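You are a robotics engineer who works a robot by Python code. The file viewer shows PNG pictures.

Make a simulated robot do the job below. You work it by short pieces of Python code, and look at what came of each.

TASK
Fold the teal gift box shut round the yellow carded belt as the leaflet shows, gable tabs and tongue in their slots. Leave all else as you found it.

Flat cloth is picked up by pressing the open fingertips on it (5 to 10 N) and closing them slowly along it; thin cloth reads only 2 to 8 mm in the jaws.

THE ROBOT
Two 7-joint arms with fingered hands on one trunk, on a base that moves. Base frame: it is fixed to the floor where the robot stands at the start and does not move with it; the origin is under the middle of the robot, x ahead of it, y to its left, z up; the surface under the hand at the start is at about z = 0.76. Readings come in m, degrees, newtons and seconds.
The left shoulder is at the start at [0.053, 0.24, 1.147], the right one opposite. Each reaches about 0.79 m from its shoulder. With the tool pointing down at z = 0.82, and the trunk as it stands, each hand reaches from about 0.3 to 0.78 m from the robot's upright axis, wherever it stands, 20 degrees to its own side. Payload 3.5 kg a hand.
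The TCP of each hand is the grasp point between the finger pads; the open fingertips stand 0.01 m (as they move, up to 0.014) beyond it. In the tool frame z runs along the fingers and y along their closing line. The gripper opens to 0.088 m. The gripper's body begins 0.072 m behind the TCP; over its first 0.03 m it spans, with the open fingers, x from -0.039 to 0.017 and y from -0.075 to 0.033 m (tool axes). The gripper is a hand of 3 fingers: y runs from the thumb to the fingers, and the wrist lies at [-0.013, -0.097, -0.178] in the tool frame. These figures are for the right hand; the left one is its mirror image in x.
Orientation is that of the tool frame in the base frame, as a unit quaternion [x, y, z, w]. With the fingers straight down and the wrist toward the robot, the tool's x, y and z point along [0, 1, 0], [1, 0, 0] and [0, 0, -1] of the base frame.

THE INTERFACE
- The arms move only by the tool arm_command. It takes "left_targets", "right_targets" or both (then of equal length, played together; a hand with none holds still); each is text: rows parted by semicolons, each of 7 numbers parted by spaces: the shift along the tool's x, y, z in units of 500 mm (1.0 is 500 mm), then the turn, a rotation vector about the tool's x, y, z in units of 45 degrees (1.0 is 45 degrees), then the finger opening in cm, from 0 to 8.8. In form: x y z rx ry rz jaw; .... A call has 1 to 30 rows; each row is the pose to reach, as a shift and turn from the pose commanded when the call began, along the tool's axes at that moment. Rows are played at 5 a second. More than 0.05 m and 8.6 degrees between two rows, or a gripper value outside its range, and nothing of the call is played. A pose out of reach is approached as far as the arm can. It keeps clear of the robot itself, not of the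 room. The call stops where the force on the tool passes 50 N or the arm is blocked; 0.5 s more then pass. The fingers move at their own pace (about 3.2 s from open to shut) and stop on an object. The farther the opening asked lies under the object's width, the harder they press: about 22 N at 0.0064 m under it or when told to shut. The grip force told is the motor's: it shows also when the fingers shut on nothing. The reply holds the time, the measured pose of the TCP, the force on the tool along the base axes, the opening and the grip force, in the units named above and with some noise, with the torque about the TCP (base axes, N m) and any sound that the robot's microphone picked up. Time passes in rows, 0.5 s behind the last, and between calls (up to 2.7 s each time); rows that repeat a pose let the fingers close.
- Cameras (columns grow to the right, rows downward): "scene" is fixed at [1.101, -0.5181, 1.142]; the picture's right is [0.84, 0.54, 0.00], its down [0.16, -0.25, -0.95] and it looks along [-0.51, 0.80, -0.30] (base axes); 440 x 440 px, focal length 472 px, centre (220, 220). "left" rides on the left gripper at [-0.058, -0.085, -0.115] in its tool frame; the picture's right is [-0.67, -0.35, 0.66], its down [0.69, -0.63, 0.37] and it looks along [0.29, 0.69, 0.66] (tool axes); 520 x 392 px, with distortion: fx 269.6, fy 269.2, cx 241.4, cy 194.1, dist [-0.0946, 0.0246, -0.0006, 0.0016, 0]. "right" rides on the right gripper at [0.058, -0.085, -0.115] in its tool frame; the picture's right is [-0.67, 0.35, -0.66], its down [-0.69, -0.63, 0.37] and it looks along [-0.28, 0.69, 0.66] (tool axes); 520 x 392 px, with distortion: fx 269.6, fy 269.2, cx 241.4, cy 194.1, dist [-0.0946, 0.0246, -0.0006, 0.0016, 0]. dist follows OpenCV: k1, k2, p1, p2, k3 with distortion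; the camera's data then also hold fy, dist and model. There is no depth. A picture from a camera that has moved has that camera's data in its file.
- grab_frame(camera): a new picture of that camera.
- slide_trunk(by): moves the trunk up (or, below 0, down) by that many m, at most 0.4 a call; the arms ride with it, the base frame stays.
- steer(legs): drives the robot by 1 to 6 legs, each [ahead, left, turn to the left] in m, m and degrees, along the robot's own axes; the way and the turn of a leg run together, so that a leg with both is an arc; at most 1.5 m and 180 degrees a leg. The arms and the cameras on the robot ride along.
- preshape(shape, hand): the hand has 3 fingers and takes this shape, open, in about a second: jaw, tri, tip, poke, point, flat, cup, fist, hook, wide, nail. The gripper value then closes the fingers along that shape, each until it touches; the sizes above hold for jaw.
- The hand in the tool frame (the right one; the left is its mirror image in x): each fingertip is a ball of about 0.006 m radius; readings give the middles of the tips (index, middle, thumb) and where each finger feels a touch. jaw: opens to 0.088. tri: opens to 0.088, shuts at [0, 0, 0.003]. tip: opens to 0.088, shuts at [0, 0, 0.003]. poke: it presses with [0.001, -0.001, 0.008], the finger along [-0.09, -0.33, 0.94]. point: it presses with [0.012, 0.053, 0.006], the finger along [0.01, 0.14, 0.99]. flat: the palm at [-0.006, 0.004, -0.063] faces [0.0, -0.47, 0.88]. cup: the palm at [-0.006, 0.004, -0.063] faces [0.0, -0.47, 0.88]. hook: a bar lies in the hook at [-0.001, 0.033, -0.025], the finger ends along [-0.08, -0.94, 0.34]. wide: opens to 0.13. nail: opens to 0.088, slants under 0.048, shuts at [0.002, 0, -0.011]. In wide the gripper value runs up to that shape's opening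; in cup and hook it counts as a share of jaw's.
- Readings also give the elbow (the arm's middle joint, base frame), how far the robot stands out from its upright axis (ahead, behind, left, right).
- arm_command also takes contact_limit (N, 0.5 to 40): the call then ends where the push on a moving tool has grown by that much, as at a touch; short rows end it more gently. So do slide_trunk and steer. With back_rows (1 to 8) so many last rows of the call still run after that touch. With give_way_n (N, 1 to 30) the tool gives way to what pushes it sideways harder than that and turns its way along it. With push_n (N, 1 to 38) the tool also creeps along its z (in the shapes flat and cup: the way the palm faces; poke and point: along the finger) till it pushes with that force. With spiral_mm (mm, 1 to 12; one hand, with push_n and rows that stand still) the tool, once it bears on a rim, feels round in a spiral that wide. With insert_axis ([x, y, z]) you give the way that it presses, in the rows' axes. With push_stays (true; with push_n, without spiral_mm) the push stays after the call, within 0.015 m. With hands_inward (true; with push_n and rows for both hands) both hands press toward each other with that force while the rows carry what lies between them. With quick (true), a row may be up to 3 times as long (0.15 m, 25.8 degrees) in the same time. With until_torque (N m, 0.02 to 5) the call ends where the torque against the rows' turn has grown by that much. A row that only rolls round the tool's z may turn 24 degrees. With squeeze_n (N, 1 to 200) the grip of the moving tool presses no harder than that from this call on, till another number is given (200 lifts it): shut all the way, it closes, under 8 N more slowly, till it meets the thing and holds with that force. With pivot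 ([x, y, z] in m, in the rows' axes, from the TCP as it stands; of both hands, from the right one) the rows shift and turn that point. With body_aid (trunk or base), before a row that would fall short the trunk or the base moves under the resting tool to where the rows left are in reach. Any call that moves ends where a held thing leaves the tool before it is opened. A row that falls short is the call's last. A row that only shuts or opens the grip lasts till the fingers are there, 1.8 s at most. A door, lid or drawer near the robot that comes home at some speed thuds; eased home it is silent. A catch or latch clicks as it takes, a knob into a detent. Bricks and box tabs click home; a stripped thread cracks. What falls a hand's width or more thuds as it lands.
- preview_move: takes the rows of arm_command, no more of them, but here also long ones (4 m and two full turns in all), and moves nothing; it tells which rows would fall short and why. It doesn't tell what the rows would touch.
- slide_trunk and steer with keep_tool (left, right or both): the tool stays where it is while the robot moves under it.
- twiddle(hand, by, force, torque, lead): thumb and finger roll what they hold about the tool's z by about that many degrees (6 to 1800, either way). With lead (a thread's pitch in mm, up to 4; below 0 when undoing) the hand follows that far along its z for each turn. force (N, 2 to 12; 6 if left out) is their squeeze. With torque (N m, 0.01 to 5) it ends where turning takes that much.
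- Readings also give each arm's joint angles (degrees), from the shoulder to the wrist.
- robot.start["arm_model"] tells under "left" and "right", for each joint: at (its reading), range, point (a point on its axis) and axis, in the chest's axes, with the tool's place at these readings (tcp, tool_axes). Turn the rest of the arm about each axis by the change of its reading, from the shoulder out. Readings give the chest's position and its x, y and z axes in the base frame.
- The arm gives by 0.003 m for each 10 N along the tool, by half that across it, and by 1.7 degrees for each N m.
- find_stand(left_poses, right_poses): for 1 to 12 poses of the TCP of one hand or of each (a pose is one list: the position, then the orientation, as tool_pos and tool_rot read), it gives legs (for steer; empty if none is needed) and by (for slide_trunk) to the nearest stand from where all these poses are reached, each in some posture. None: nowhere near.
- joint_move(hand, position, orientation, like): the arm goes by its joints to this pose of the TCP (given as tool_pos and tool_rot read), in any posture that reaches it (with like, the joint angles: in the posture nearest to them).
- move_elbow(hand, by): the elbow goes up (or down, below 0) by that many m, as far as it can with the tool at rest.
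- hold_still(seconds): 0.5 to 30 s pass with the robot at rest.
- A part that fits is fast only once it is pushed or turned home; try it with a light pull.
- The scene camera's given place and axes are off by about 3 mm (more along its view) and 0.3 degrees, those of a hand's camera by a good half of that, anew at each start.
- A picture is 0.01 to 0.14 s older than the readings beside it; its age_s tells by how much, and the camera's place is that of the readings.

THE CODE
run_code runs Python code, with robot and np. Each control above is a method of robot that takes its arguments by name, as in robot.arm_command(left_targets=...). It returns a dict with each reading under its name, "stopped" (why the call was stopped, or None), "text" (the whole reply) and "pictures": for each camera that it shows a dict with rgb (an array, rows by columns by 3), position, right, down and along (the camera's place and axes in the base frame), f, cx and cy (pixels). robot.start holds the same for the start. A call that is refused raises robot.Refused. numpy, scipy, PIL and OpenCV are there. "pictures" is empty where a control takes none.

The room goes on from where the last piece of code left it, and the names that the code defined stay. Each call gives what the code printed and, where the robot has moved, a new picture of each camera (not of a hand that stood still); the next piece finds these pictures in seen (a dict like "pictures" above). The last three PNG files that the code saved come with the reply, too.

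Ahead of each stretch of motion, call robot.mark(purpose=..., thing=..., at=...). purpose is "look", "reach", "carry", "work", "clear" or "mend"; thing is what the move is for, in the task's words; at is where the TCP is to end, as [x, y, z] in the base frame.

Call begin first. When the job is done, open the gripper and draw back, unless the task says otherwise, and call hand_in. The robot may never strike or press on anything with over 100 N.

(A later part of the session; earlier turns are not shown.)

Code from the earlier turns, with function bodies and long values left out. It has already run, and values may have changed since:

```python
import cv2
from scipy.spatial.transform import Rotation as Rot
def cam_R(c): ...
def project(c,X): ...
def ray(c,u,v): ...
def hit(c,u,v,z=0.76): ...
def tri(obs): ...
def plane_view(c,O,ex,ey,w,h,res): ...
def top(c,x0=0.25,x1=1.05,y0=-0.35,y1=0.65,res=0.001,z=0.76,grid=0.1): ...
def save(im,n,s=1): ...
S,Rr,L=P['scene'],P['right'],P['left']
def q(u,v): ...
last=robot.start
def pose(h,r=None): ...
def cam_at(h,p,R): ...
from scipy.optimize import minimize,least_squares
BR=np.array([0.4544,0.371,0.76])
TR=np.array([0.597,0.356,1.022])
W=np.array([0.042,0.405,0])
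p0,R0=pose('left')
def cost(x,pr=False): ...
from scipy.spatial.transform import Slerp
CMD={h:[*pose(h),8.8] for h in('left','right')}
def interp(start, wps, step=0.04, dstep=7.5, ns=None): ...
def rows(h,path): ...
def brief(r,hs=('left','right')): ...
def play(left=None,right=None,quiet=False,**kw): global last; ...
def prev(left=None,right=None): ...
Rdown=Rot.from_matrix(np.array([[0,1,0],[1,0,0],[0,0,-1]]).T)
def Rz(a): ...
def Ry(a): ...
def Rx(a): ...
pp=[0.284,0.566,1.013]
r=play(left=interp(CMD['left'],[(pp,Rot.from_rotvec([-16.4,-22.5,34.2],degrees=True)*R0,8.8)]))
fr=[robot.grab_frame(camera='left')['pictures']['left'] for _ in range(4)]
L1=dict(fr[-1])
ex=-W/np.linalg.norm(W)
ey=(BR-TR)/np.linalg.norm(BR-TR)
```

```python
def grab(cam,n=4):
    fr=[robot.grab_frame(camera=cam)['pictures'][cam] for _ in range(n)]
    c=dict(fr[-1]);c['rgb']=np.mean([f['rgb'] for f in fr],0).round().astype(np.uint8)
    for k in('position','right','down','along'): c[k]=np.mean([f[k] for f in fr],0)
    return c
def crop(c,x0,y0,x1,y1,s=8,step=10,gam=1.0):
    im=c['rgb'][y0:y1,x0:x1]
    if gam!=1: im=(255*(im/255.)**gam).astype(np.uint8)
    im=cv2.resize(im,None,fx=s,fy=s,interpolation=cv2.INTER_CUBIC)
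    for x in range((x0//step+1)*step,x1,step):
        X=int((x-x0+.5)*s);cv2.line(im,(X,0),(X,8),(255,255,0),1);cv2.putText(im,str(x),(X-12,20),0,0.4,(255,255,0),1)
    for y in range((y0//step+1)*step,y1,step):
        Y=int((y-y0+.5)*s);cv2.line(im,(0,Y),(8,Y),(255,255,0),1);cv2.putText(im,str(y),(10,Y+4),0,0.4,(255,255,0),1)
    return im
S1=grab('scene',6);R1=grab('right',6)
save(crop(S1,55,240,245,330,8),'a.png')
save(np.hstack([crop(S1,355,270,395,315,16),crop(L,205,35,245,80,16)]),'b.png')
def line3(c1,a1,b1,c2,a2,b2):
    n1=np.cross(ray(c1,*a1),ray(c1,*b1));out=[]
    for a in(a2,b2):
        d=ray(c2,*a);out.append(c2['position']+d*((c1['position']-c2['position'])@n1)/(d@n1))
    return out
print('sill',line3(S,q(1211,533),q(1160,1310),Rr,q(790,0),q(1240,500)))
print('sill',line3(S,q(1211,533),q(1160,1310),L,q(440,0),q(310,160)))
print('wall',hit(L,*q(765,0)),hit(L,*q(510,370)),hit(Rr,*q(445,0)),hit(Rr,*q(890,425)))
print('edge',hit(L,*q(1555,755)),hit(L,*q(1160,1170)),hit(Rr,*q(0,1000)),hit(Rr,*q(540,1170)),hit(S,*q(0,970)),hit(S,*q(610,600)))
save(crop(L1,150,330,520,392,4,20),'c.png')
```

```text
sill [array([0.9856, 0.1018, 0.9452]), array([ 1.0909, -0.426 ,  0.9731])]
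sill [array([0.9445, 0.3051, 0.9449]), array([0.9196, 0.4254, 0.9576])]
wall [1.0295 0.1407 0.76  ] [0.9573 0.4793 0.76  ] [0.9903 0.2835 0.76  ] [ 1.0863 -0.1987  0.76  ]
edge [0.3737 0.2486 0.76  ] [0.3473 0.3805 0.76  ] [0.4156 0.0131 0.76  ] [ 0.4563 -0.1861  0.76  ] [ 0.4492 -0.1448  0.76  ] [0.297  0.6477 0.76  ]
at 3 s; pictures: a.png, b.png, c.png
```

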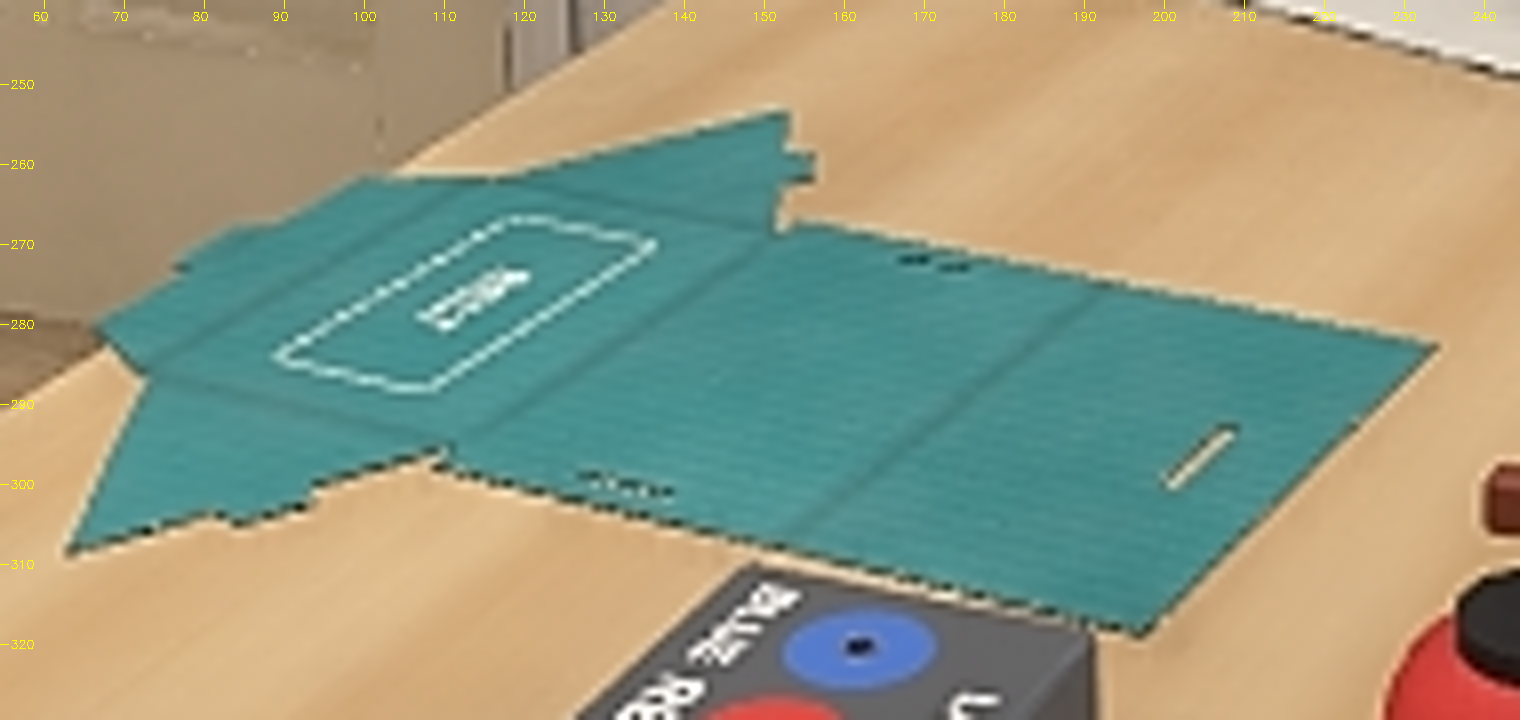

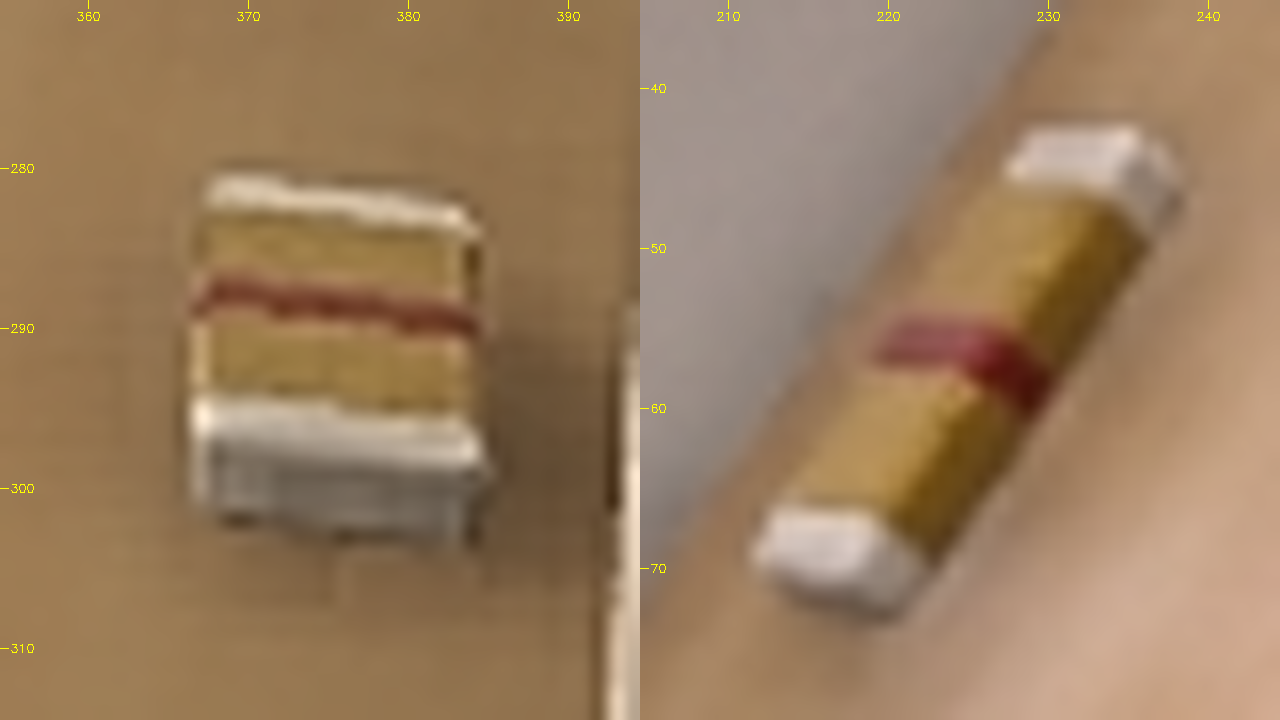

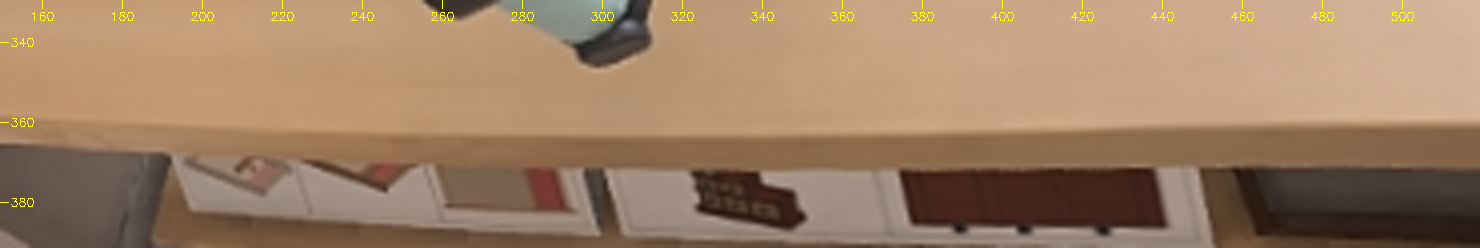

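```python
AM=robot.start['arm_model']
def rodr(a,t):
    K=np.array([[0,-a[2],a[1]],[a[2],0,-a[0]],[-a[1],a[0],0]]);return np.eye(3)+np.sin(t)*K+(1-np.cos(t))*K@K
for h in AM:
    m=AM[h];m['A']=np.array(m['axis']);m['A']/=np.linalg.norm(m['A'],axis=1)[:,None];m['P']=np.array(m['point']);m['T']=Rot.from_matrix(np.array(m['tool_axes']).T).as_matrix();m['rg']=np.array(m['range'])
def chest(r=None):
    r=r or last; return np.array(r['chest position']),np.array(r['chest axes']).T
def fk(h,qd,ch,jac=False):
    m=AM[h];R=ch[1].copy();t=ch[0].copy();pts=[];axs=[]
    for i in range(7):
        pts.append(R@m['P'][i]+t);axs.append(R@m['A'][i])
        Ri=rodr(m['A'][i],np.radians(qd[i]-m['at'][i]));t=t+R@(m['P'][i]-Ri@m['P'][i]);R=R@Ri
    p=R@np.array(m['tcp'])+t;pts=np.array(pts);axs=np.array(axs)
    if jac: return p,R@m['T'],pts,np.vstack([np.cross(axs,p-pts).T,axs.T])
    return p,R@m['T'],pts
def ik(h,p,R,q0,ch,it=60,cen=0.1):
    m=AM[h];qd=np.array(q0,float);mid=m['rg'].mean(1);half=(m['rg'][:,1]-m['rg'][:,0])/2;Rm=R.as_matrix();Wt=np.array([1,1,1,.25,.25,.25])
    for k in range(it):
        pp,RR,pts,J=fk(h,qd,ch,True)
        e=np.r_[p-pp,Rot.from_matrix(Rm@RR.T).as_rotvec()]*Wt;J=J*Wt[:,None]
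        Ji=J.T@np.linalg.inv(J@J.T+1e-4*np.eye(6))
        d=Ji@e
        if k<it-8: d=d+(np.eye(7)-Ji@J)@(-cen*((qd-mid)/half)**5)
        d=d/max(1,np.abs(d).max()/0.25)
        qd=np.clip(qd+np.degrees(d),m['rg'][:,0],m['rg'][:,1])
    return qd,np.linalg.norm(e),pts,np.min(half-np.abs(qd-mid))
CH0=chest(robot.start)
def chest_at(x,y,hd,dz):
    Q=Rz(hd).as_matrix();return Q@CH0[0]+[x,y,dz],Q@CH0[1]
for h in AM: print(fk(h,last[h+'_joint angles'],chest())[0],last[h+'_tool_pos'])
for uv in[(35,297),(24,200),(22,186)]:
    d=ray(S,*uv);t=-(S['position'][:2]@d[:2])/(d[:2]@d[:2]);X=S['position']+t*d;print('bellows',X,np.hypot(*X[:2]))
for a,b in [((367.3,280.3),(219,70)),((384,282.3),(211.3,69.3)),((366.5,296.5),(236,42.7)),((384.5,298.7),(228.7,42.5)),((375.3,288.3),(223.7,55.7))]:
    print(tri([(S1,*a),(L,*b)]))
Rb=Rz(8)*Ry(-4)*Rdown
for st in [(0.1,0,-35,-0.2),(0.12,0,-30,-0.1),(0.12,0,-40,-0.1),(0.12,0,-45,0),(0.13,0.03,-45,-0.05),(0.12,0.02,-55,0)]:
    qd,e,pts,mg=ik('left',np.array([0.924,0.282,0.768]),Rb,robot.start['left_joint angles'],chest_at(*st))
    print(st,qd.round(),round(e,4),'sh',pts[1],'el',pts[3],'wr',pts[5])
```

```text
[0.2786 0.5636 1.02  ] [0.2817, 0.5644, 1.0156]
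[ 0.5002 -0.0423  0.9917] [0.5036, -0.0419, 0.9895]
bellows [0.1056 0.1559 0.5839] 0.1883316332872176
bellows [0.1082 0.1587 0.8432] 0.19209337861405243
bellows [0.1079 0.1584 0.878 ] 0.19168861881064753
(array([0.9012, 0.3092, 0.7703]), [array([ 0.4, -0.6]), array([0.6, 0.2])])
(array([0.9299, 0.3189, 0.7709]), [array([ 0.8, -1.3]), array([1.3, 0.4])])
(array([0.9191, 0.2452, 0.7705]), [array([ 1.1, -1.4]), array([1.5, 0.4])])
(array([0.9477, 0.253 , 0.7711]), [array([ 1.2, -1.6]), array([1.6, 0.4])])
(array([0.9238, 0.2812, 0.7719]), [array([ 0.7, -1. ]), array([1. , 0.3])])
(0.1, 0, -35, -0.2) [ 34.  65.  14.  59.  61. -84.  42.] 0.0 sh [0.2888 0.1608 0.9493] el [0.5394 0.3038 0.8584] wr [0.8143 0.2794 0.9386]
(0.12, 0, -30, -0.1) [ 34.  53.  11.  58.  49. -72.  38.] 0.0 sh [0.2941 0.1767 1.0493] el [0.5296 0.3012 0.906 ] wr [0.8143 0.2794 0.9386]
(0.12, 0, -40, -0.1) [ 15.  57.  26.  66.  54. -74.  39.] 0.0 sh [0.3177 0.1485 1.0475] el [0.5307 0.3034 0.8986] wr [0.8143 0.2794 0.9386]
(0.12, 0, -45, 0) [ 10.  51.  31.  54.  46. -56.  29.] 0.0 sh [0.3287 0.132  1.1474] el [0.5286 0.2719 0.9684] wr [0.8143 0.2794 0.9386]
(0.13, 0.03, -45, -0.05) [  6.  51.  31.  69.  48. -70.  41.] 0.0 sh [0.3379 0.1629 1.0974] el [0.5298 0.3155 0.9201] wr [0.8143 0.2794 0.9386]
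(0.12, 0.02, -55, 0) [ -4.  48.  44.  60.  48. -57.  30.] 0.0 sh [0.3457 0.1179 1.1479] el [0.5281 0.274  0.9638] wr [0.8143 0.2794 0.9386]
at 3 s; pictures: none, as the robot has not moved
```

```python
print('table end',hit(Rr,*q(1029,860)),hit(Rr,*q(1029,1170)))
Rb=Rz(16)*Ry(-3)*Rdown
st=(0.124,-0.045,-40,0)
ch=chest_at(*st)
pre=np.array([0.62,0.17,1.07])
pre_r=Rz(40).apply(pre-[st[0],st[1],0]);print(pre_r)
def segd(a,b,c,d):
    t=np.linspace(0,1,30)[:,None];return np.linalg.norm((a+t*(b-a))[:,None]-(c+t*(d-c))[None],axis=2).min()
qd=last['left_joint angles']
path0=interp(CMD['left'],[(pre_r,Rz(40)*Rb,6.0)])
for p,R,j in path0: qd,e,pts,mg=ik('left',p,R,qd,chest(),15)
print(qd.round(),pts[3])
for p,R,j in interp((pre,Rb,6),[([0.87,0.265,0.84],Rb,6),([0.924,0.282,0.79],Rb,6),([0.924,0.282,0.768],Rb,6)]):
    qd,e,pts,mg=ik('left',p,Rb,qd,ch,15);print(p,qd.round(),round(e,4),pts[3],round(min(segd(pts[3],pts[5],BR,TR),segd(pts[1],pts[3],BR,TR)),3))
prev(left=path0)
```

```text
table end [ 0.8049 -0.4827  0.76  ] [ 0.5923 -0.527   0.76  ]
[0.2418 0.4835 1.07  ]
[ -50.   73.   79.  144.  112. -125.  121.] [-0.0754  0.5204  1.1555]
[0.6478 0.1806 1.0444] [ -43.   70.   68.  142.  102. -122.  114.] 0.0 [0.4051 0.3987 1.1251] 0.201
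[0.6756 0.1911 1.0189] [ -37.   67.   59.  137.   93. -118.  107.] 0.0 [0.4093 0.3933 1.0985] 0.175
[0.7033 0.2017 0.9933] [ -32.   65.   52.  131.   85. -113.   99.] 0.0 [0.4141 0.386  1.0749] 0.15
[0.7311 0.2122 0.9678] [ -27.   63.   46.  124.   78. -107.   92.] 0.0 [0.4204 0.3772 1.0549] 0.126
[0.7589 0.2228 0.9422] [ -23.   61.   41.  117.   71. -101.   85.] 0.0 [0.4284 0.3674 1.0386] 0.104
[0.7867 0.2333 0.9167] [-19.  60.  36. 109.  66. -95.  79.] 0.0 [0.4386 0.3566 1.0258] 0.086
[0.8144 0.2439 0.8911] [-14.  60.  32. 100.  61. -88.  73.] 0.0 [0.4512 0.3446 1.016 ] 0.073
[0.8422 0.2544 0.8656] [ -9.  60.  28.  91.  58. -81.  66.] 0.0 [0.4666 0.3307 1.0086] 0.066
[0.87  0.265 0.84 ] [ -3.  60.  24.  80.  55. -73.  60.] 0.0 [0.485  0.3137 1.0034] 0.066
[0.897  0.2735 0.815 ] [  4.  59.  19.  67.  53. -66.  52.] 0.0 [0.5067 0.2921 1.0003] 0.074
[0.924 0.282 0.79 ] [ 14.  59.  15.  51.  51. -57.  42.] 0.0 [0.534  0.2624 1.0019] 0.095
[0.924 0.282 0.768] [ 16.  57.  13.  47.  50. -52.  40.] 0.0 [0.5369 0.2529 0.9962] 0.103
left hand would fall short: row 5 (row 5: joint 1, 4 at its end (1 is at the shoulder); short by 0.019 m and 5.0 degrees; the last pose is in reach with the trunk moved by -0.05 m; with body_aid the robot looks for a place from which the rows are in reach)
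left fingertips at the last pose, as now bent (base frame): [[0.273, 0.521, 1.074], [0.262, 0.529, 1.073], [0.213, 0.441, 1.069]]
at 3 s; pictures: scene
```

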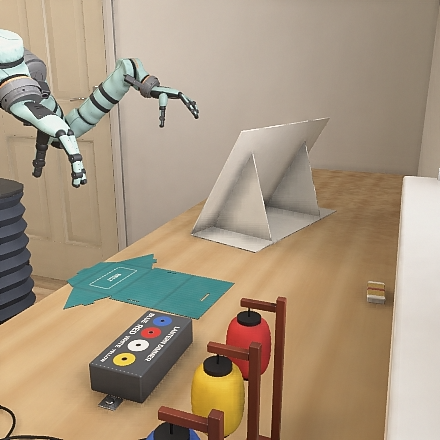

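```python
for cen in(0,0.01,0.03):
    qd=robot.start['left_joint angles']
    for p,R,j in interp((p0,R0,8.8),[CMD['left']],0.01,2): qd,e,pts,mg=ik('left',p,R,qd,CH0,9,cen)
    print(cen,qd.round(1),last['left_joint angles'])
pre=np.array([0.69,0.19,1.085]);Rpre=Rz(5)*Ry(-20)*Rdown
pre_r=Rz(40).apply(pre-[st[0],st[1],0]);print(pre_r)
qd=last['left_joint angles']
path0=interp(CMD['left'],[(pre_r,Rz(40)*Rpre,7.0)])
for p,R,j in path0: qd,e,pts,mg=ik('left',p,R,qd,chest(),9,0)
print(qd.round(),pts[3])
for p,R,j in interp((pre,Rpre,6),[([0.87,0.265,0.84],Rb,6),([0.924,0.282,0.79],Rb,6),([0.924,0.282,0.768],Rb,6)]):
    qd,e,pts,mg=ik('left',p,R,qd,ch,9,0);print(p,qd.round(),round(e,4),pts[3],round(min(segd(pts[3],pts[5],BR,TR),segd(pts[1],pts[3],BR,TR)),3))
_=prev(left=path0)
```

```text
0 [-23.1  39.1  65.9 126.6  92.3 -87.3  49.6] [-23.7, 39.5, 67.0, 127.2, 93.6, -88.1, 50.4]
0.01 [-23.3  39.2  65.9 126.6  92.2 -87.   49.6] [-23.7, 39.5, 67.0, 127.2, 93.6, -88.1, 50.4]
0.03 [-23.7  39.3  65.8 126.6  92.1 -86.5  49.6] [-23.7, 39.5, 67.0, 127.2, 93.6, -88.1, 50.4]
[0.2825 0.5438 1.085 ]
[ -33.   61.   67.  141.   83. -109.   87.] [-0.0714  0.5092  1.0704]
[0.7125 0.1994 1.0544] [ -30.   59.   61.  136.   77. -105.   83.] 0.0 [0.3993 0.3846 1.054 ] 0.165
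[0.735  0.2087 1.0237] [ -28.   58.   54.  131.   71. -101.   80.] 0.0 [0.4039 0.3783 1.0415] 0.144
[0.7575 0.2181 0.9931] [-25.  58.  49. 124.  67. -96.  77.] 0.0 [0.411  0.3715 1.0316] 0.123
[0.78   0.2275 0.9625] [-22.  58.  44. 117.  63. -92.  74.] 0.0 [0.4206 0.3639 1.0237] 0.102
[0.8025 0.2369 0.9319] [-18.  58.  39. 109.  60. -88.  71.] 0.0 [0.4327 0.355  1.0171] 0.085
[0.825  0.2463 0.9012] [-14.  59.  34. 101.  58. -83.  68.] 0.0 [0.4474 0.3441 1.0113] 0.072
[0.8475 0.2556 0.8706] [ -9.  59.  29.  91.  56. -78.  64.] 0.0 [0.4647 0.3304 1.0062] 0.065
[0.87  0.265 0.84 ] [ -3.  59.  24.  80.  55. -74.  59.] 0.0 [0.4848 0.3128 1.0018] 0.066
[0.897  0.2735 0.815 ] [  5.  59.  20.  67.  52. -66.  52.] 0.0 [0.5066 0.2914 0.9992] 0.075
[0.924 0.282 0.79 ] [ 14.  59.  15.  51.  51. -57.  42.] 0.0 [0.5339 0.262  1.0013] 0.095
[0.924 0.282 0.768] [ 16.  57.  14.  47.  49. -53.  40.] 0.0 [0.5369 0.2525 0.9957] 0.103
every row is in reach
left fingertips at the last pose, as now bent (base frame): [[0.319, 0.573, 1.103], [0.31, 0.583, 1.102], [0.249, 0.51, 1.07]]
at 3 s; pictures: scene
```

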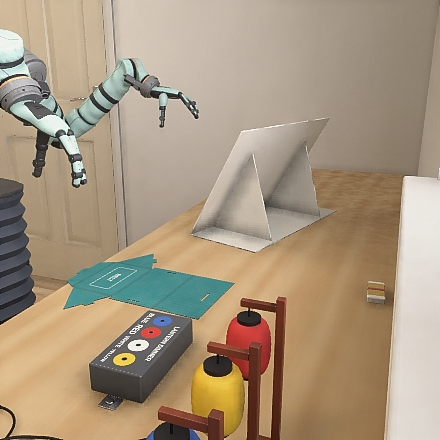

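```python
def sync(*hs):
    for h in hs or ('left','right'): CMD[h][:2]=pose(h)
pre=np.array([0.70,0.15,1.08])
pre_r=Rz(40).apply(pre-[st[0],st[1],0])
robot.mark(purpose='reach',thing='yellow carded belt',at=[0.924,0.282,0.768])
r=play(left=interp(CMD['left'],[(pre_r,Rz(40)*Rpre,7.0)],0.025,5))
if not r['stopped']:
    last=robot.steer(legs=[[0.135,0,-40]]);print(last['text']);sync()
```

```text
t 4.4 stopped: None
  left [0.315  0.5169 1.0822] err [-0.9 -2.7  2.2] roterr 0.4 F [-0.2, -0.7, 0.3] M [0.03, 0.0, 0.01] w 0.0696 g 0.0
   left joints allow a turn about the tool's z of [140.0, -40.0]
clock: 6.5
left_tool_pos: [0.7019, 0.1411, 1.0829]
left_tool_rot: [0.667, 0.725, 0.126, 0.117]
left_wrist_force: [0.3, 0.3, 0.1]
left_moment: [0.0, 0.04, -0.02]
left_gripper_width: 0.069
left_gripper_force: 0.0
left_shape: jaw
left_fingertips: [[-0.0051, 0.0413, 0.0029], [0.009, 0.0409, 0.0028], [0.0005, -0.0421, 0.0031]]
left_joint angles: [-31.1, 69.3, 61.7, 142.3, 83.0, -112.7, 99.2]
left_elbow: [0.4341, 0.3795, 1.0984]
right_tool_pos: [0.4814, -0.4057, 0.9892]
right_tool_rot: [0.908, 0.418, -0.001, -0.002]
right_wrist_force: [-0.5, 0.5, -0.1]
right_moment: [-0.02, 0.01, -0.02]
right_gripper_width: 0.0876
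right_gripper_force: 0.1
right_shape: jaw
right_fingertips: [[0.0054, 0.049, 0.0022], [-0.0088, 0.0504, 0.0031], [-0.0003, -0.0502, 0.0006]]
right_joint angles: [110.8, 46.5, -95.5, 112.2, -140.6, 83.5, -106.1]
right_elbow: [0.1835, -0.5157, 1.2633]
trunk travel left (down, up): [-0.229, 0.225]
robot x, y, heading: [0.1274, -0.0489, -40.5]
stands out: [0.568, 0.257, 0.591, 0.386]
chest position: [0.1383, -0.0559, 1.152]
chest axes: [[0.7526, -0.6436, -0.1391], [0.6498, 0.7601, -0.0008], [0.1063, -0.0898, 0.9903]]
at 6 s; pictures: scene, right, left
```

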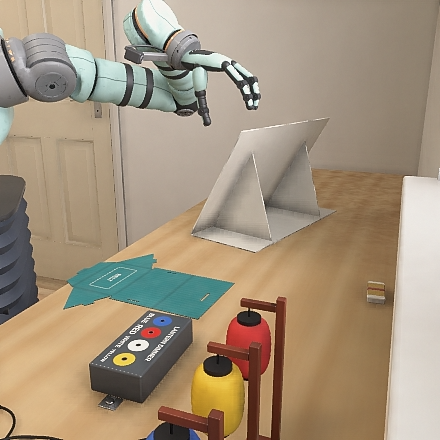

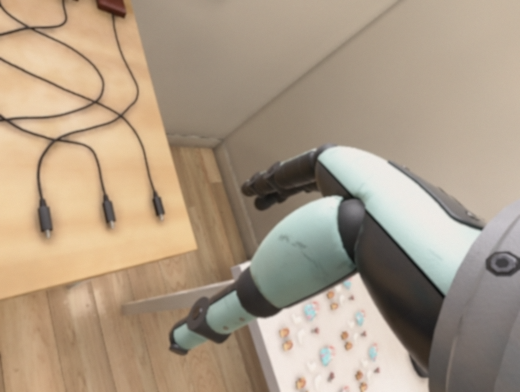

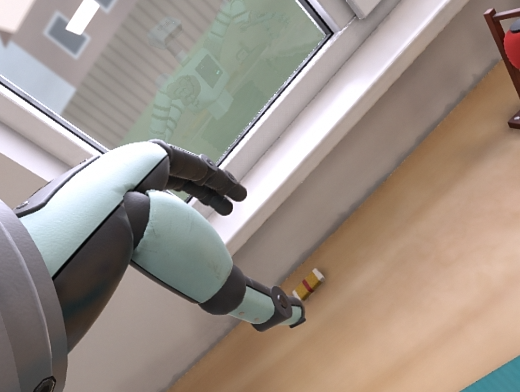

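```python
L2=seen['left']
from scipy.interpolate import PchipInterpolator
def smooth(start,wps,step=0.035,dstep=7,n=None):
    pts=[start]+list(wps);Ps=np.array([w[0] for w in pts],float);Rs=[w[1] for w in pts];Js=np.array([w[2] for w in pts],float)
    d=[max(np.linalg.norm(Ps[i+1]-Ps[i])/step,np.degrees((Rs[i+1]*Rs[i].inv()).magnitude())/dstep,1) for i in range(len(wps))]
    T=np.r_[0,np.cumsum(d)];n=n or int(np.ceil(T[-1]));ts=np.linspace(0,T[-1],n+1)[1:]
    pi=PchipInterpolator(T,Ps);sl=Slerp(T,Rot.concatenate(Rs))
    return [(pi(t),sl(min(t,T[-1])),float(np.interp(t,T,Js))) for t in ts]
def simarm(h,path,q0=None,ch=None,pr=True):
    qd=last[h+'_joint angles'] if q0 is None else q0;ch=ch or chest();out=[]
    for p,R,j in path:
        qd,e,pts,mg=ik(h,p,R,qd,ch,9,0.02);out.append((qd,e,pts,mg))
        if pr: print(p,qd.round(),round(e,4),'el',pts[3].round(3),'leaf',round(min(segd(pts[3],pts[5],BR,TR),segd(pts[1],pts[3],BR,TR),segd(pts[5],p,BR,TR)),3))
    return out
pa=smooth(CMD['left'],[([0.80,0.16,0.93],Rz(14)*Ry(-10)*Rdown,7),([0.885,0.225,0.825],Rb,7)])
simarm('left',pa+interp(pa[-1],[([0.924,0.282,0.79],Rb,6),([0.924,0.282,0.768],Rb,6)]));
_=prev(left=pa+interp(pa[-1],[([0.924,0.282,0.79],Rb,6),([0.924,0.282,0.765],Rb,6)]))
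```

```text
[0.7193 0.1419 1.053 ] [ -29.   70.   53.  138.   76. -109.   99.] 0.0 el [0.443 0.374 1.09 ] leaf 0.158
[0.737  0.1442 1.024 ] [ -27.   70.   46.  134.   70. -105.   99.] 0.0 el [0.448 0.37  1.084] leaf 0.146
[0.7548 0.1476 0.9959] [ -25.   70.   39.  129.   66. -101.   98.] 0.0 el [0.455 0.366 1.079] leaf 0.134
[0.7728 0.1521 0.9688] [-23.  70.  33. 124.  63. -97.  98.] 0.0 el [0.462 0.36  1.075] leaf 0.122
[0.791  0.1573 0.9426] [-19.  71.  27. 118.  60. -93.  97.] 0.0 el [0.472 0.353 1.07 ] leaf 0.11
[0.8094 0.1636 0.9173] [-16.  71.  22. 112.  58. -89.  94.] 0.0 el [0.48  0.345 1.064] leaf 0.1
[0.828  0.1742 0.8929] [-12.  70.  18. 105.  56. -84.  90.] 0.0 el [0.487 0.338 1.056] leaf 0.09
[0.8468 0.1888 0.8693] [ -9.  70.  14.  97.  55. -78.  85.] 0.0 el [0.493 0.33  1.049] leaf 0.082
[0.8658 0.2061 0.8467] [ -5.  69.  11.  88.  55. -72.  78.] 0.0 el [0.502 0.321 1.042] leaf 0.077
[0.885 0.225 0.825] [ -0.  68.   8.  78.  56. -66.  71.] 0.0 el [0.513 0.308 1.035] leaf 0.075
[0.9045 0.2535 0.8075] [  4.  67.   6.  66.  57. -59.  61.] 0.0 el [0.522 0.296 1.03 ] leaf 0.075
[0.924 0.282 0.79 ] [ 11.  66.   3.  52.  59. -51.  48.] 0.0 el [0.539 0.275 1.026] leaf 0.083
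[0.924 0.282 0.768] [ 13.  63.   2.  47.  57. -48.  45.] 0.0 el [0.541 0.264 1.016] leaf 0.093
every row is in reach
left fingertips at the last pose, as now bent (base frame): [[0.965, 0.29, 0.765], [0.961, 0.303, 0.765], [0.884, 0.272, 0.761]]
at 6 s; pictures: scene
```

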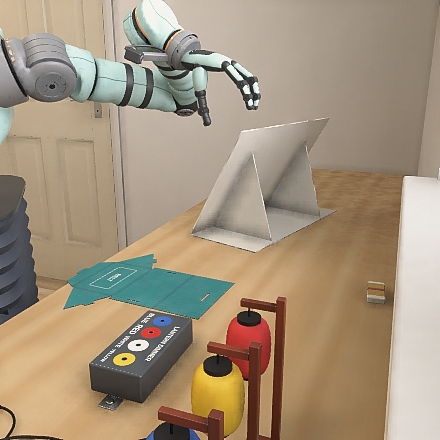

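```python
pa=smooth(CMD['left'],[([0.80,0.15,0.93],Rz(14)*Ry(-10)*Rdown,7),([0.87,0.185,0.84],Rb,7)])
r=play(left=pa);print(r['left_elbow'],r['chest position'])
L3=grab('left',2);save(L3['rgb'],'a.png',3)
save(top(L3,0.86,1.0,0.2,0.36,0.0002,0.771,0.02),'b.png')
```

```text
t 8.7 stopped: None
  left [0.8705 0.1865 0.8405] err [0.5 1.5 0.5] roterr 0.3 F [-0.9, -0.3, -0.3] M [-0.01, -0.02, 0.06] w 0.069 g 0.0
   left joints allow a turn about the tool's z of [100.0, -110.0]
[0.5135, 0.3122, 1.0418] [0.138, -0.0541, 1.1518]
at 9 s; pictures: scene, left, a.png, b.png
```

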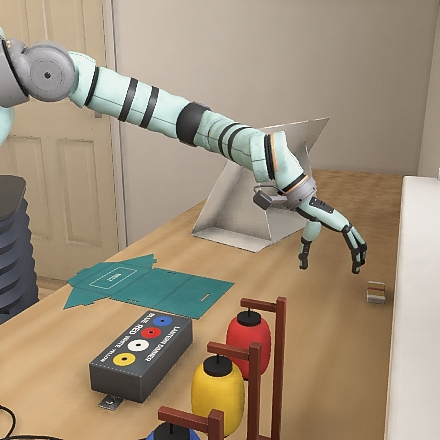

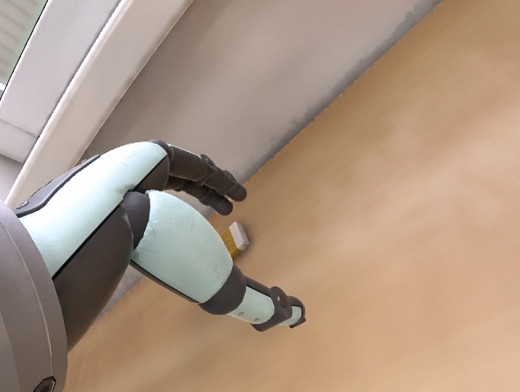

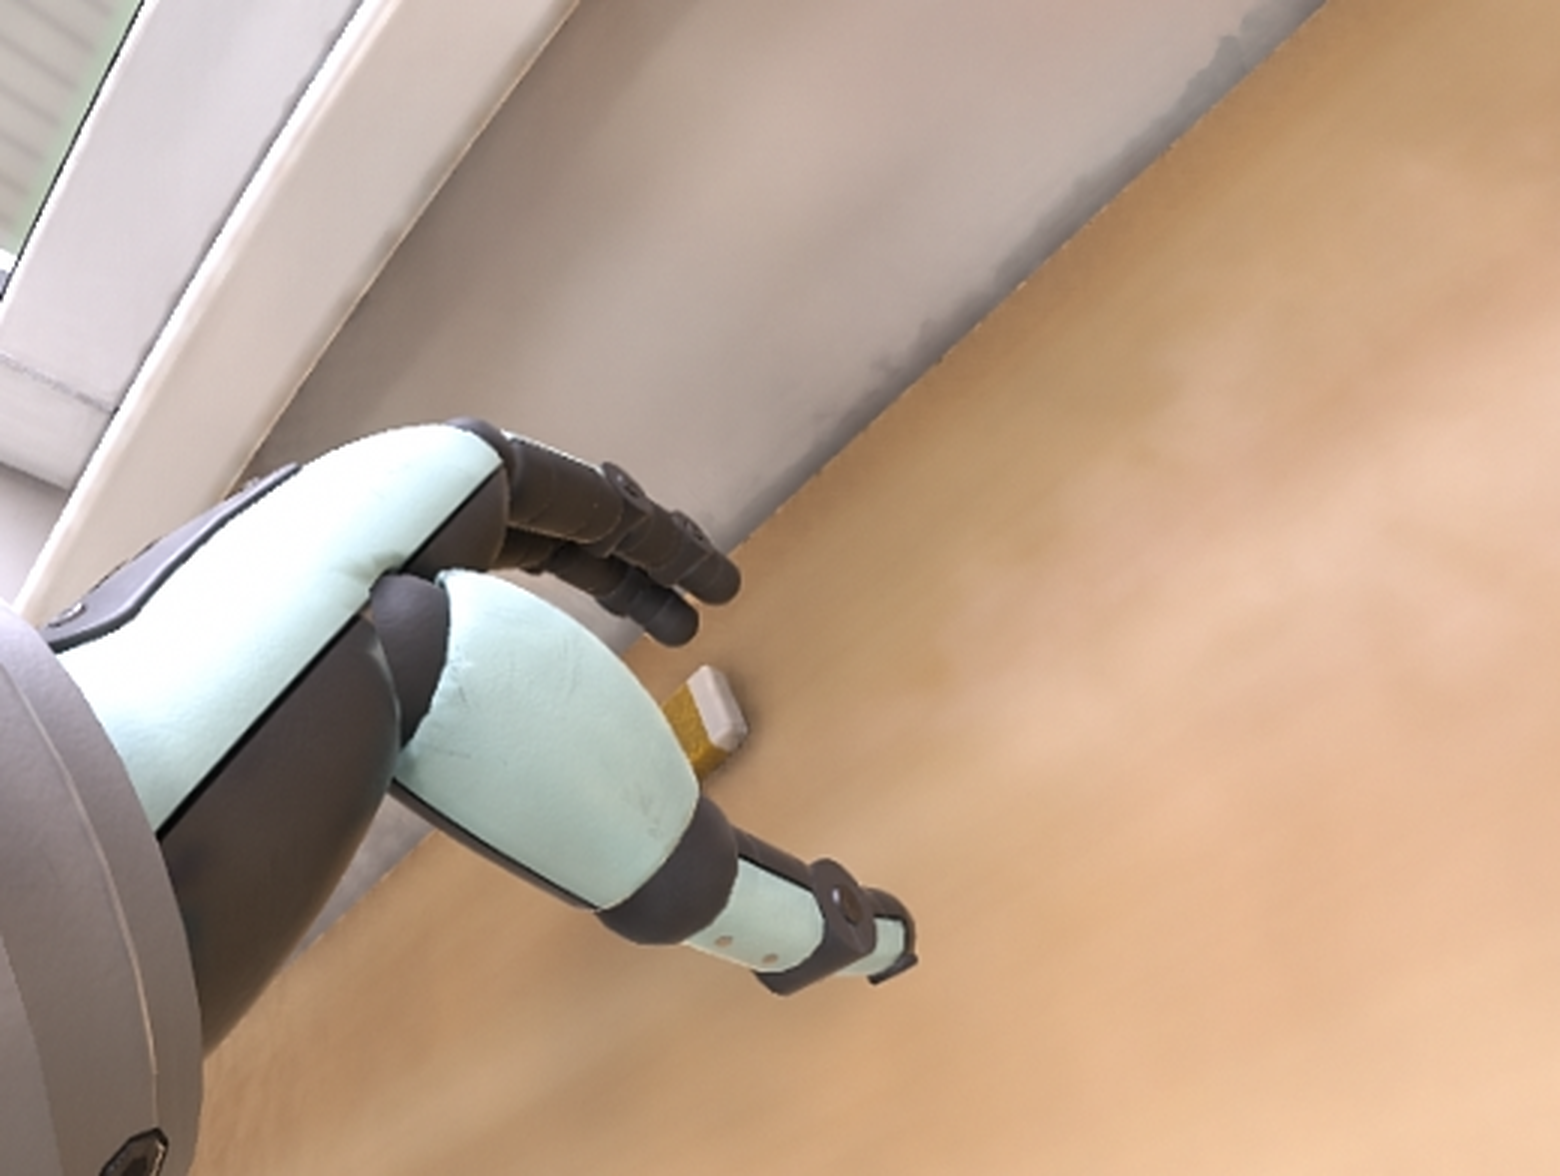

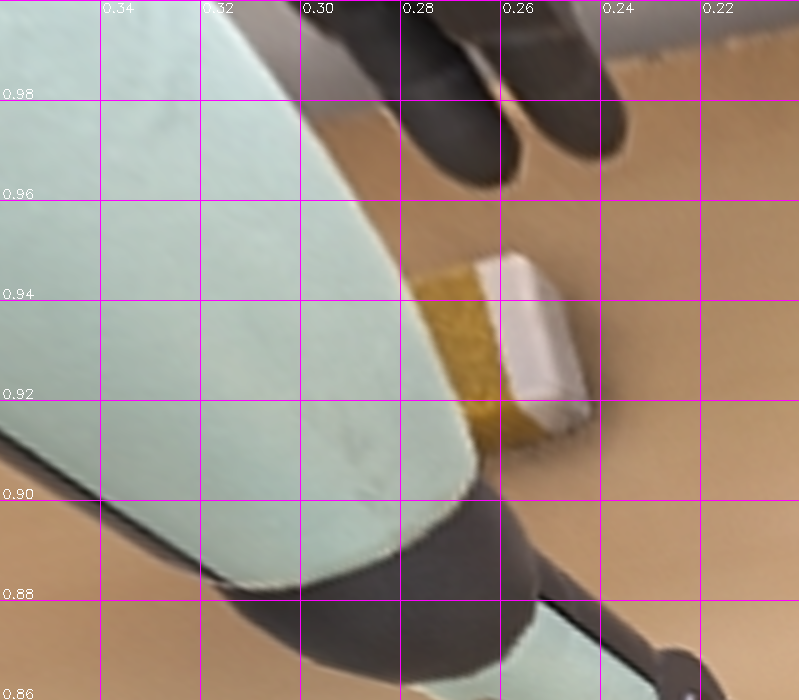

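```python
Rb=Rz(16)*Ry(-1)*Rdown
bc=np.array([0.925,0.2835,0])
r=play(left=smooth(CMD['left'],[([0.912,0.25,0.805],Rb,6),(bc+[0,0,0.787],Rb,5.2)],0.025));print(r['left_elbow'])
if not r['stopped']:
    r=play(left=interp(CMD['left'],[(bc+[0,0,0.7675],Rb,5.2)],0.004),contact_limit=3);print(r['text'])
save(crop(grab('scene',1),340,230,410,320,10),'a.png')
```

```text
t 10.3 stopped: None
  left [0.9251 0.2843 0.7875] err [0.1 0.8 0.5] roterr 0.3 F [0.2, 0.1, -0.5] M [0.0, 0.0, -0.01] w 0.0526 g 0.1
   left joints allow a turn about the tool's z of [30.0, -50.0]
[0.5429, 0.2781, 1.0274]
t 12.0 stopped: stopped in row 5 (left hand): the force on the tool changed by as much as was asked; the commanded pose now lies on the row's line, as far along as the tool got
  left [0.9259 0.2851 0.7692] err [0.9 1.6 1.7] roterr 0.4 F [-0.3, 0.0, 1.8] M [-0.01, 0.06, 0.02] w 0.0528 g 0.1
   left_touch [None, None, [-0.003, -0.0369, 0.0096]]
   left joints allow a turn about the tool's z of [20.0, -50.0]
   stopped in row 5 (left hand) the force on the tool changed by as much as was asked; the commanded pose now lies on the row's line, as far along as the tool got
clock: 12.0
left_tool_pos: [0.9259, 0.2851, 0.7692]
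left_tool_rot: [0.602, 0.798, 0.01, 0.004]
left_wrist_force: [-0.3, 0.0, 1.8]
left_moment: [-0.01, 0.06, 0.02]
left_gripper_width: 0.0528
left_gripper_force: 0.1
left_shape: jaw
left_fingertips: [[-0.0054, 0.0312, 0.0036], [0.009, 0.0322, 0.0028], [0.0005, -0.033, 0.0023]]
left_touch: [-, -, [-0.003, -0.0369, 0.0096]]
left_joint angles: [14.2, 64.3, 1.5, 45.9, 60.6, -50.0, 42.9]
left_elbow: [0.5451, 0.2621, 1.0208]
right_tool_pos: [0.4829, -0.4058, 0.9888]
right_tool_rot: [0.908, 0.418, -0.001, -0.001]
right_wrist_force: [-1.2, 0.0, -0.9]
right_moment: [0.01, 0.0, 0.03]
right_gripper_width: 0.0876
right_gripper_force: 0.0
right_shape: jaw
right_fingertips: [[0.0054, 0.049, 0.0022], [-0.0088, 0.0504, 0.0031], [-0.0003, -0.0502, 0.0006]]
right_joint angles: [110.7, 46.5, -95.5, 112.1, -140.6, 83.3, -106.2]
right_elbow: [0.1815, -0.5135, 1.2601]
left joints allow a turn about the tool's z of: [20.0, -50.0]
trunk travel left (down, up): [-0.229, 0.225]
robot x, y, heading: [0.1274, -0.0489, -40.5]
stands out: [0.567, 0.257, 0.829, 0.385]
chest position: [0.1375, -0.054, 1.1517]
chest axes: [[0.7528, -0.6438, -0.1375], [0.6498, 0.7601, -0.0017], [0.1056, -0.0881, 0.9905]]
stopped in row 5 (left hand): the force on the tool changed by as much as was asked; the commanded pose now lies on the row's line, as far along as the tool got
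at 12 s; pictures: scene, left, a.png
```

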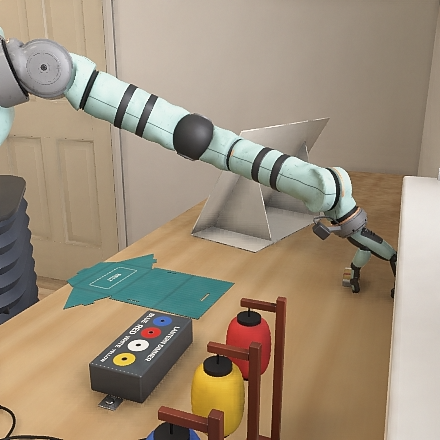

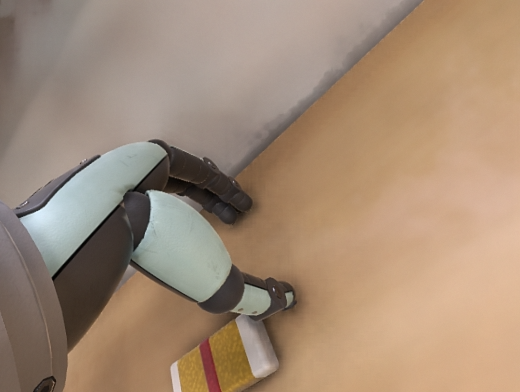

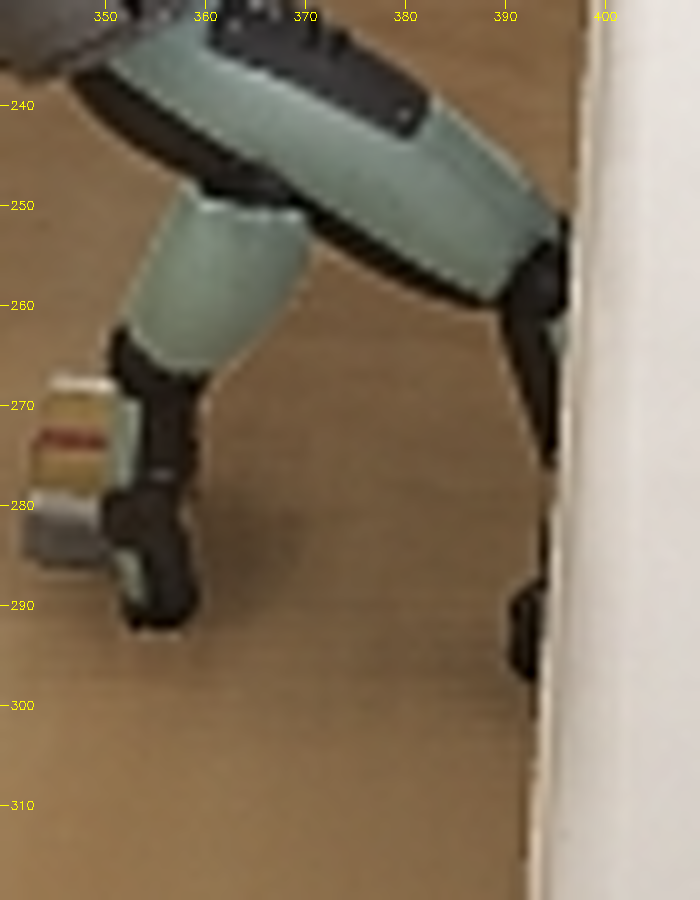

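```python
L4=grab('left',2);S4=grab('scene',2)
save(np.hstack([top(L4,0.80,0.96,0.26,0.42,0.0002,0.773,0.02),top(S4,0.80,0.96,0.26,0.42,0.0002,0.773,0.02)]),'b.png')
print(tri([(L4,209,364),(S4,351,273.7)]))
```

```text
(array([0.8682, 0.3226, 0.7714]), [array([5.1, 4.4]), array([ 1.6, -0.9])])
at 12 s; pictures: b.png
```

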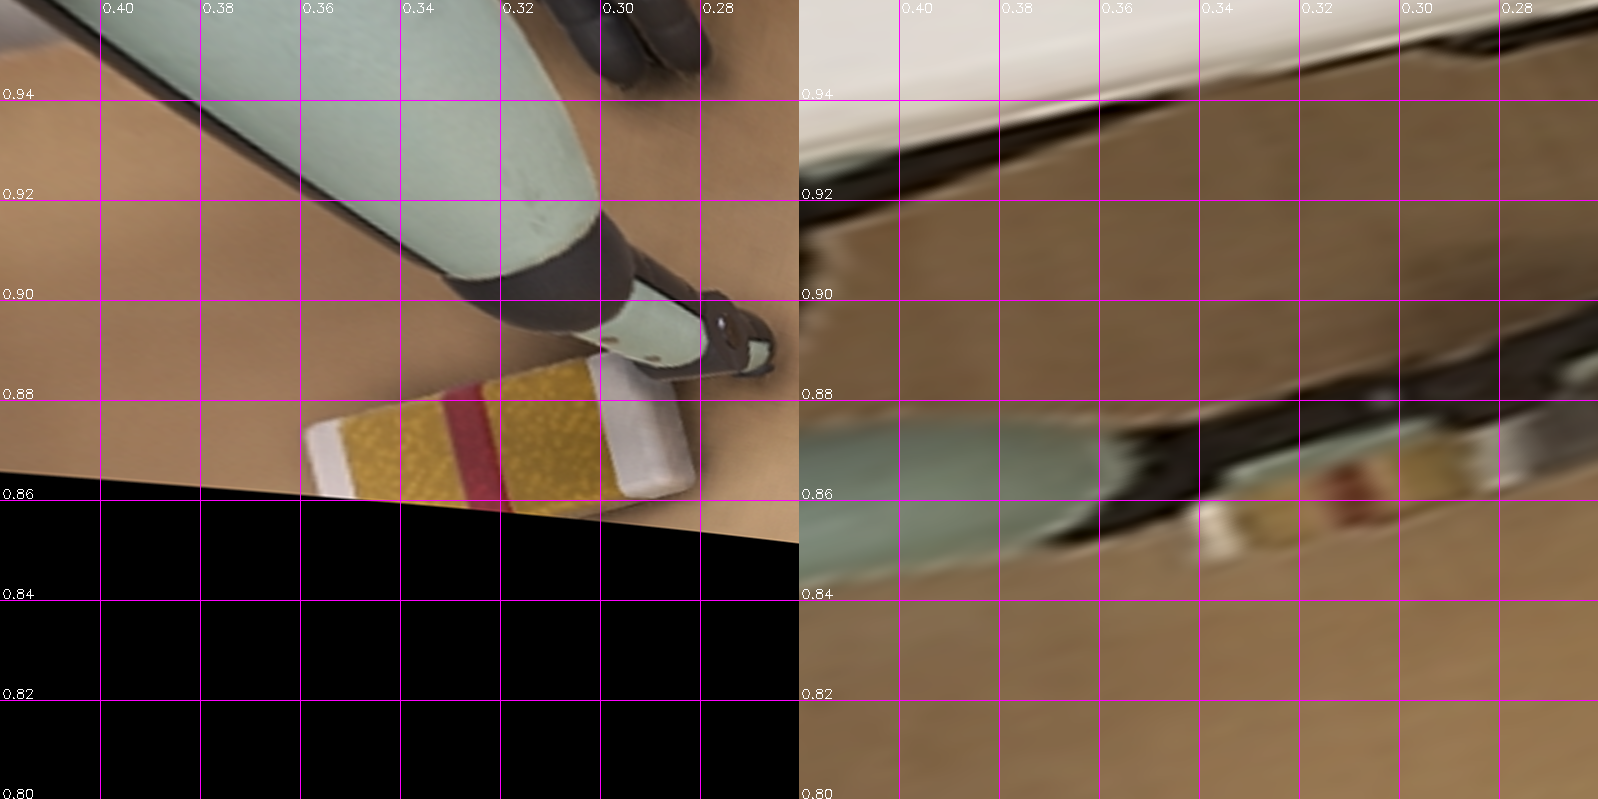

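```python
def elbow_sim(h,qd,by,ch=None):
    ch=ch or chest();p,Rm,pts=fk(h,qd,ch);z0=pts[3][2];qd=np.array(qd,float);rg=AM[h]['rg']
    for t in np.linspace(0,1,8)[1:]:
        def res(x):
            pp,RR,pt=fk(h,x,ch);return np.r_[pp-p,0.25*Rot.from_matrix(RR@Rm.T).as_rotvec(),0.05*(pt[3][2]-z0-by*t)]
        qd=least_squares(res,np.clip(qd,rg[:,0]+.01,rg[:,1]-.01),bounds=(rg[:,0],rg[:,1])).x
    return qd
bc=np.array([0.8685,0.321,0])
up=interp(CMD['left'],[([0.925,0.283,0.795],Rb,5.4)])
pb=smooth(CMD['left'],[([0.925,0.284,0.793],Rb,5.4),(bc+[0,0,0.795],Rb,5.4),(bc+[0,0,0.7705],Rb,5.4)],0.02)
for by in(0,-0.07,0.1):
    print(by);simarm('left',pb,elbow_sim('left',last['left_joint angles'],by))
```

```text
0
[0.9253 0.284  0.7914] [ 13.  66.   2.  49.  62. -53.  45.] 0.0 el [0.545 0.27  1.028] leaf 0.086
[0.9175 0.2885 0.7939] [ 10.  67.   4.  52.  63. -54.  47.] 0.0 el [0.537 0.281 1.03 ] leaf 0.077
[0.8958 0.3028 0.7946] [  1.  68.   7.  59.  64. -53.  50.] 0.0 el [0.517 0.305 1.036] leaf 0.056
[0.8747 0.3168 0.7949] [ -7.  69.  10.  65.  64. -52.  52.] 0.0 el [0.498 0.326 1.043] leaf 0.039
[0.8685 0.321  0.7933] [ -9.  69.  11.  66.  64. -51.  53.] 0.0 el [0.492 0.33  1.044] leaf 0.035
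[0.8685 0.321  0.7705] [ -6.  67.   8.  62.  62. -49.  51.] 0.0 el [0.495 0.322 1.03 ] leaf 0.041
-0.07
[0.9253 0.284  0.7914] [ 31.  41.  62.  50.  20. -69.  15.] 0.0 el [0.555 0.172 0.963] leaf 0.168
[0.9175 0.2885 0.7939] [ 30.  40.  63.  53.  21. -71.  14.] 0.0 el [0.549 0.173 0.957] leaf 0.165
[0.8958 0.3028 0.7946] [ 26.  37.  65.  61.  24. -76.  14.] 0.0 el [0.533 0.177 0.941] leaf 0.153
[0.8747 0.3168 0.7949] [ 23.  35.  68.  66.  27. -79.  13.] 0.0 el [0.517 0.182 0.928] leaf 0.14
[0.8685 0.321  0.7933] [ 22.  35.  69.  68.  28. -79.  12.] 0.0 el [0.513 0.183 0.925] leaf 0.136
[0.8685 0.321  0.7705] [ 21.  34.  68.  64.  27. -74.  11.] 0.0 el [0.509 0.185 0.923] leaf 0.138
0.1
[0.9253 0.284  0.7914] [  53.   86. -103.   50.  109.  -17.   49.] 0.0 el [0.595 0.24  1.136] leaf 0.141
[0.9175 0.2885 0.7939] [  54.   88. -105.   54.  105.  -16.   53.] 0.0 el [0.592 0.246 1.145] leaf 0.139
[0.8958 0.3028 0.7946] [  57.   92. -111.   61.   93.  -11.   65.] 0.0 el [0.585 0.257 1.163] leaf 0.13
[0.8747 0.3168 0.7949] [  56.   96. -112.   66.   75.   -9.   82.] 0.0 el [0.575 0.269 1.175] leaf 0.117
[0.8685 0.321  0.7933] [  53.   97. -110.   68.   69.   -9.   87.] 0.0 el [0.572 0.274 1.176] leaf 0.111
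[0.8685 0.321  0.7705] [  48.   93. -106.   64.   62.   -8.   93.] 0.0 el [0.576 0.27  1.156] leaf 0.104
at 12 s; pictures: none, as the robot has not moved
```

```python
bc=np.array([0.868,0.323,0])
robot.mark(purpose='mend',thing='yellow carded belt',at=[0.868,0.323,0.7705])
r=play(left=interp(CMD['left'],[([0.925,0.284,0.796],Rb,5.4)],0.015))
last=robot.move_elbow(hand='left',by=-0.05);print(last['left_elbow'],last['left_joint angles'],last['stopped'])
if last['left_elbow'][1]<0.25:
    r=play(left=interp(CMD['left'],[(bc+[0,0,0.794],Rb,5.4)],0.02));print(r['left_elbow'])
L5=grab('left',1)
save(top(L5,0.80,0.96,0.24,0.40,0.0002,0.773,0.02),'b.png')
```

```text
t 12.8 stopped: None
  left [0.9238 0.2836 0.8001] err [-1.2 -0.4  4.1] roterr 0.3 F [0.4, 0.3, -0.9] M [0.01, -0.03, 0.01] w 0.0548 g 0.1
   left joints allow a turn about the tool's z of [40.0, -60.0]
[0.5352, 0.2401, 0.9856] [16.5, 52.7, 32.3, 52.6, 44.8, -66.2, 34.1] None
t 15.1 stopped: None
  left [0.8673 0.322  0.797 ] err [-0.7 -1.   3. ] roterr 0.3 F [0.8, 0.9, -0.2] M [0.01, 0.0, 0.02] w 0.0544 g 0.1
   left joints allow a turn about the tool's z of [60.0, -80.0]
[0.4782, 0.2821, 0.9611]
at 15 s; pictures: scene, left, b.png
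```

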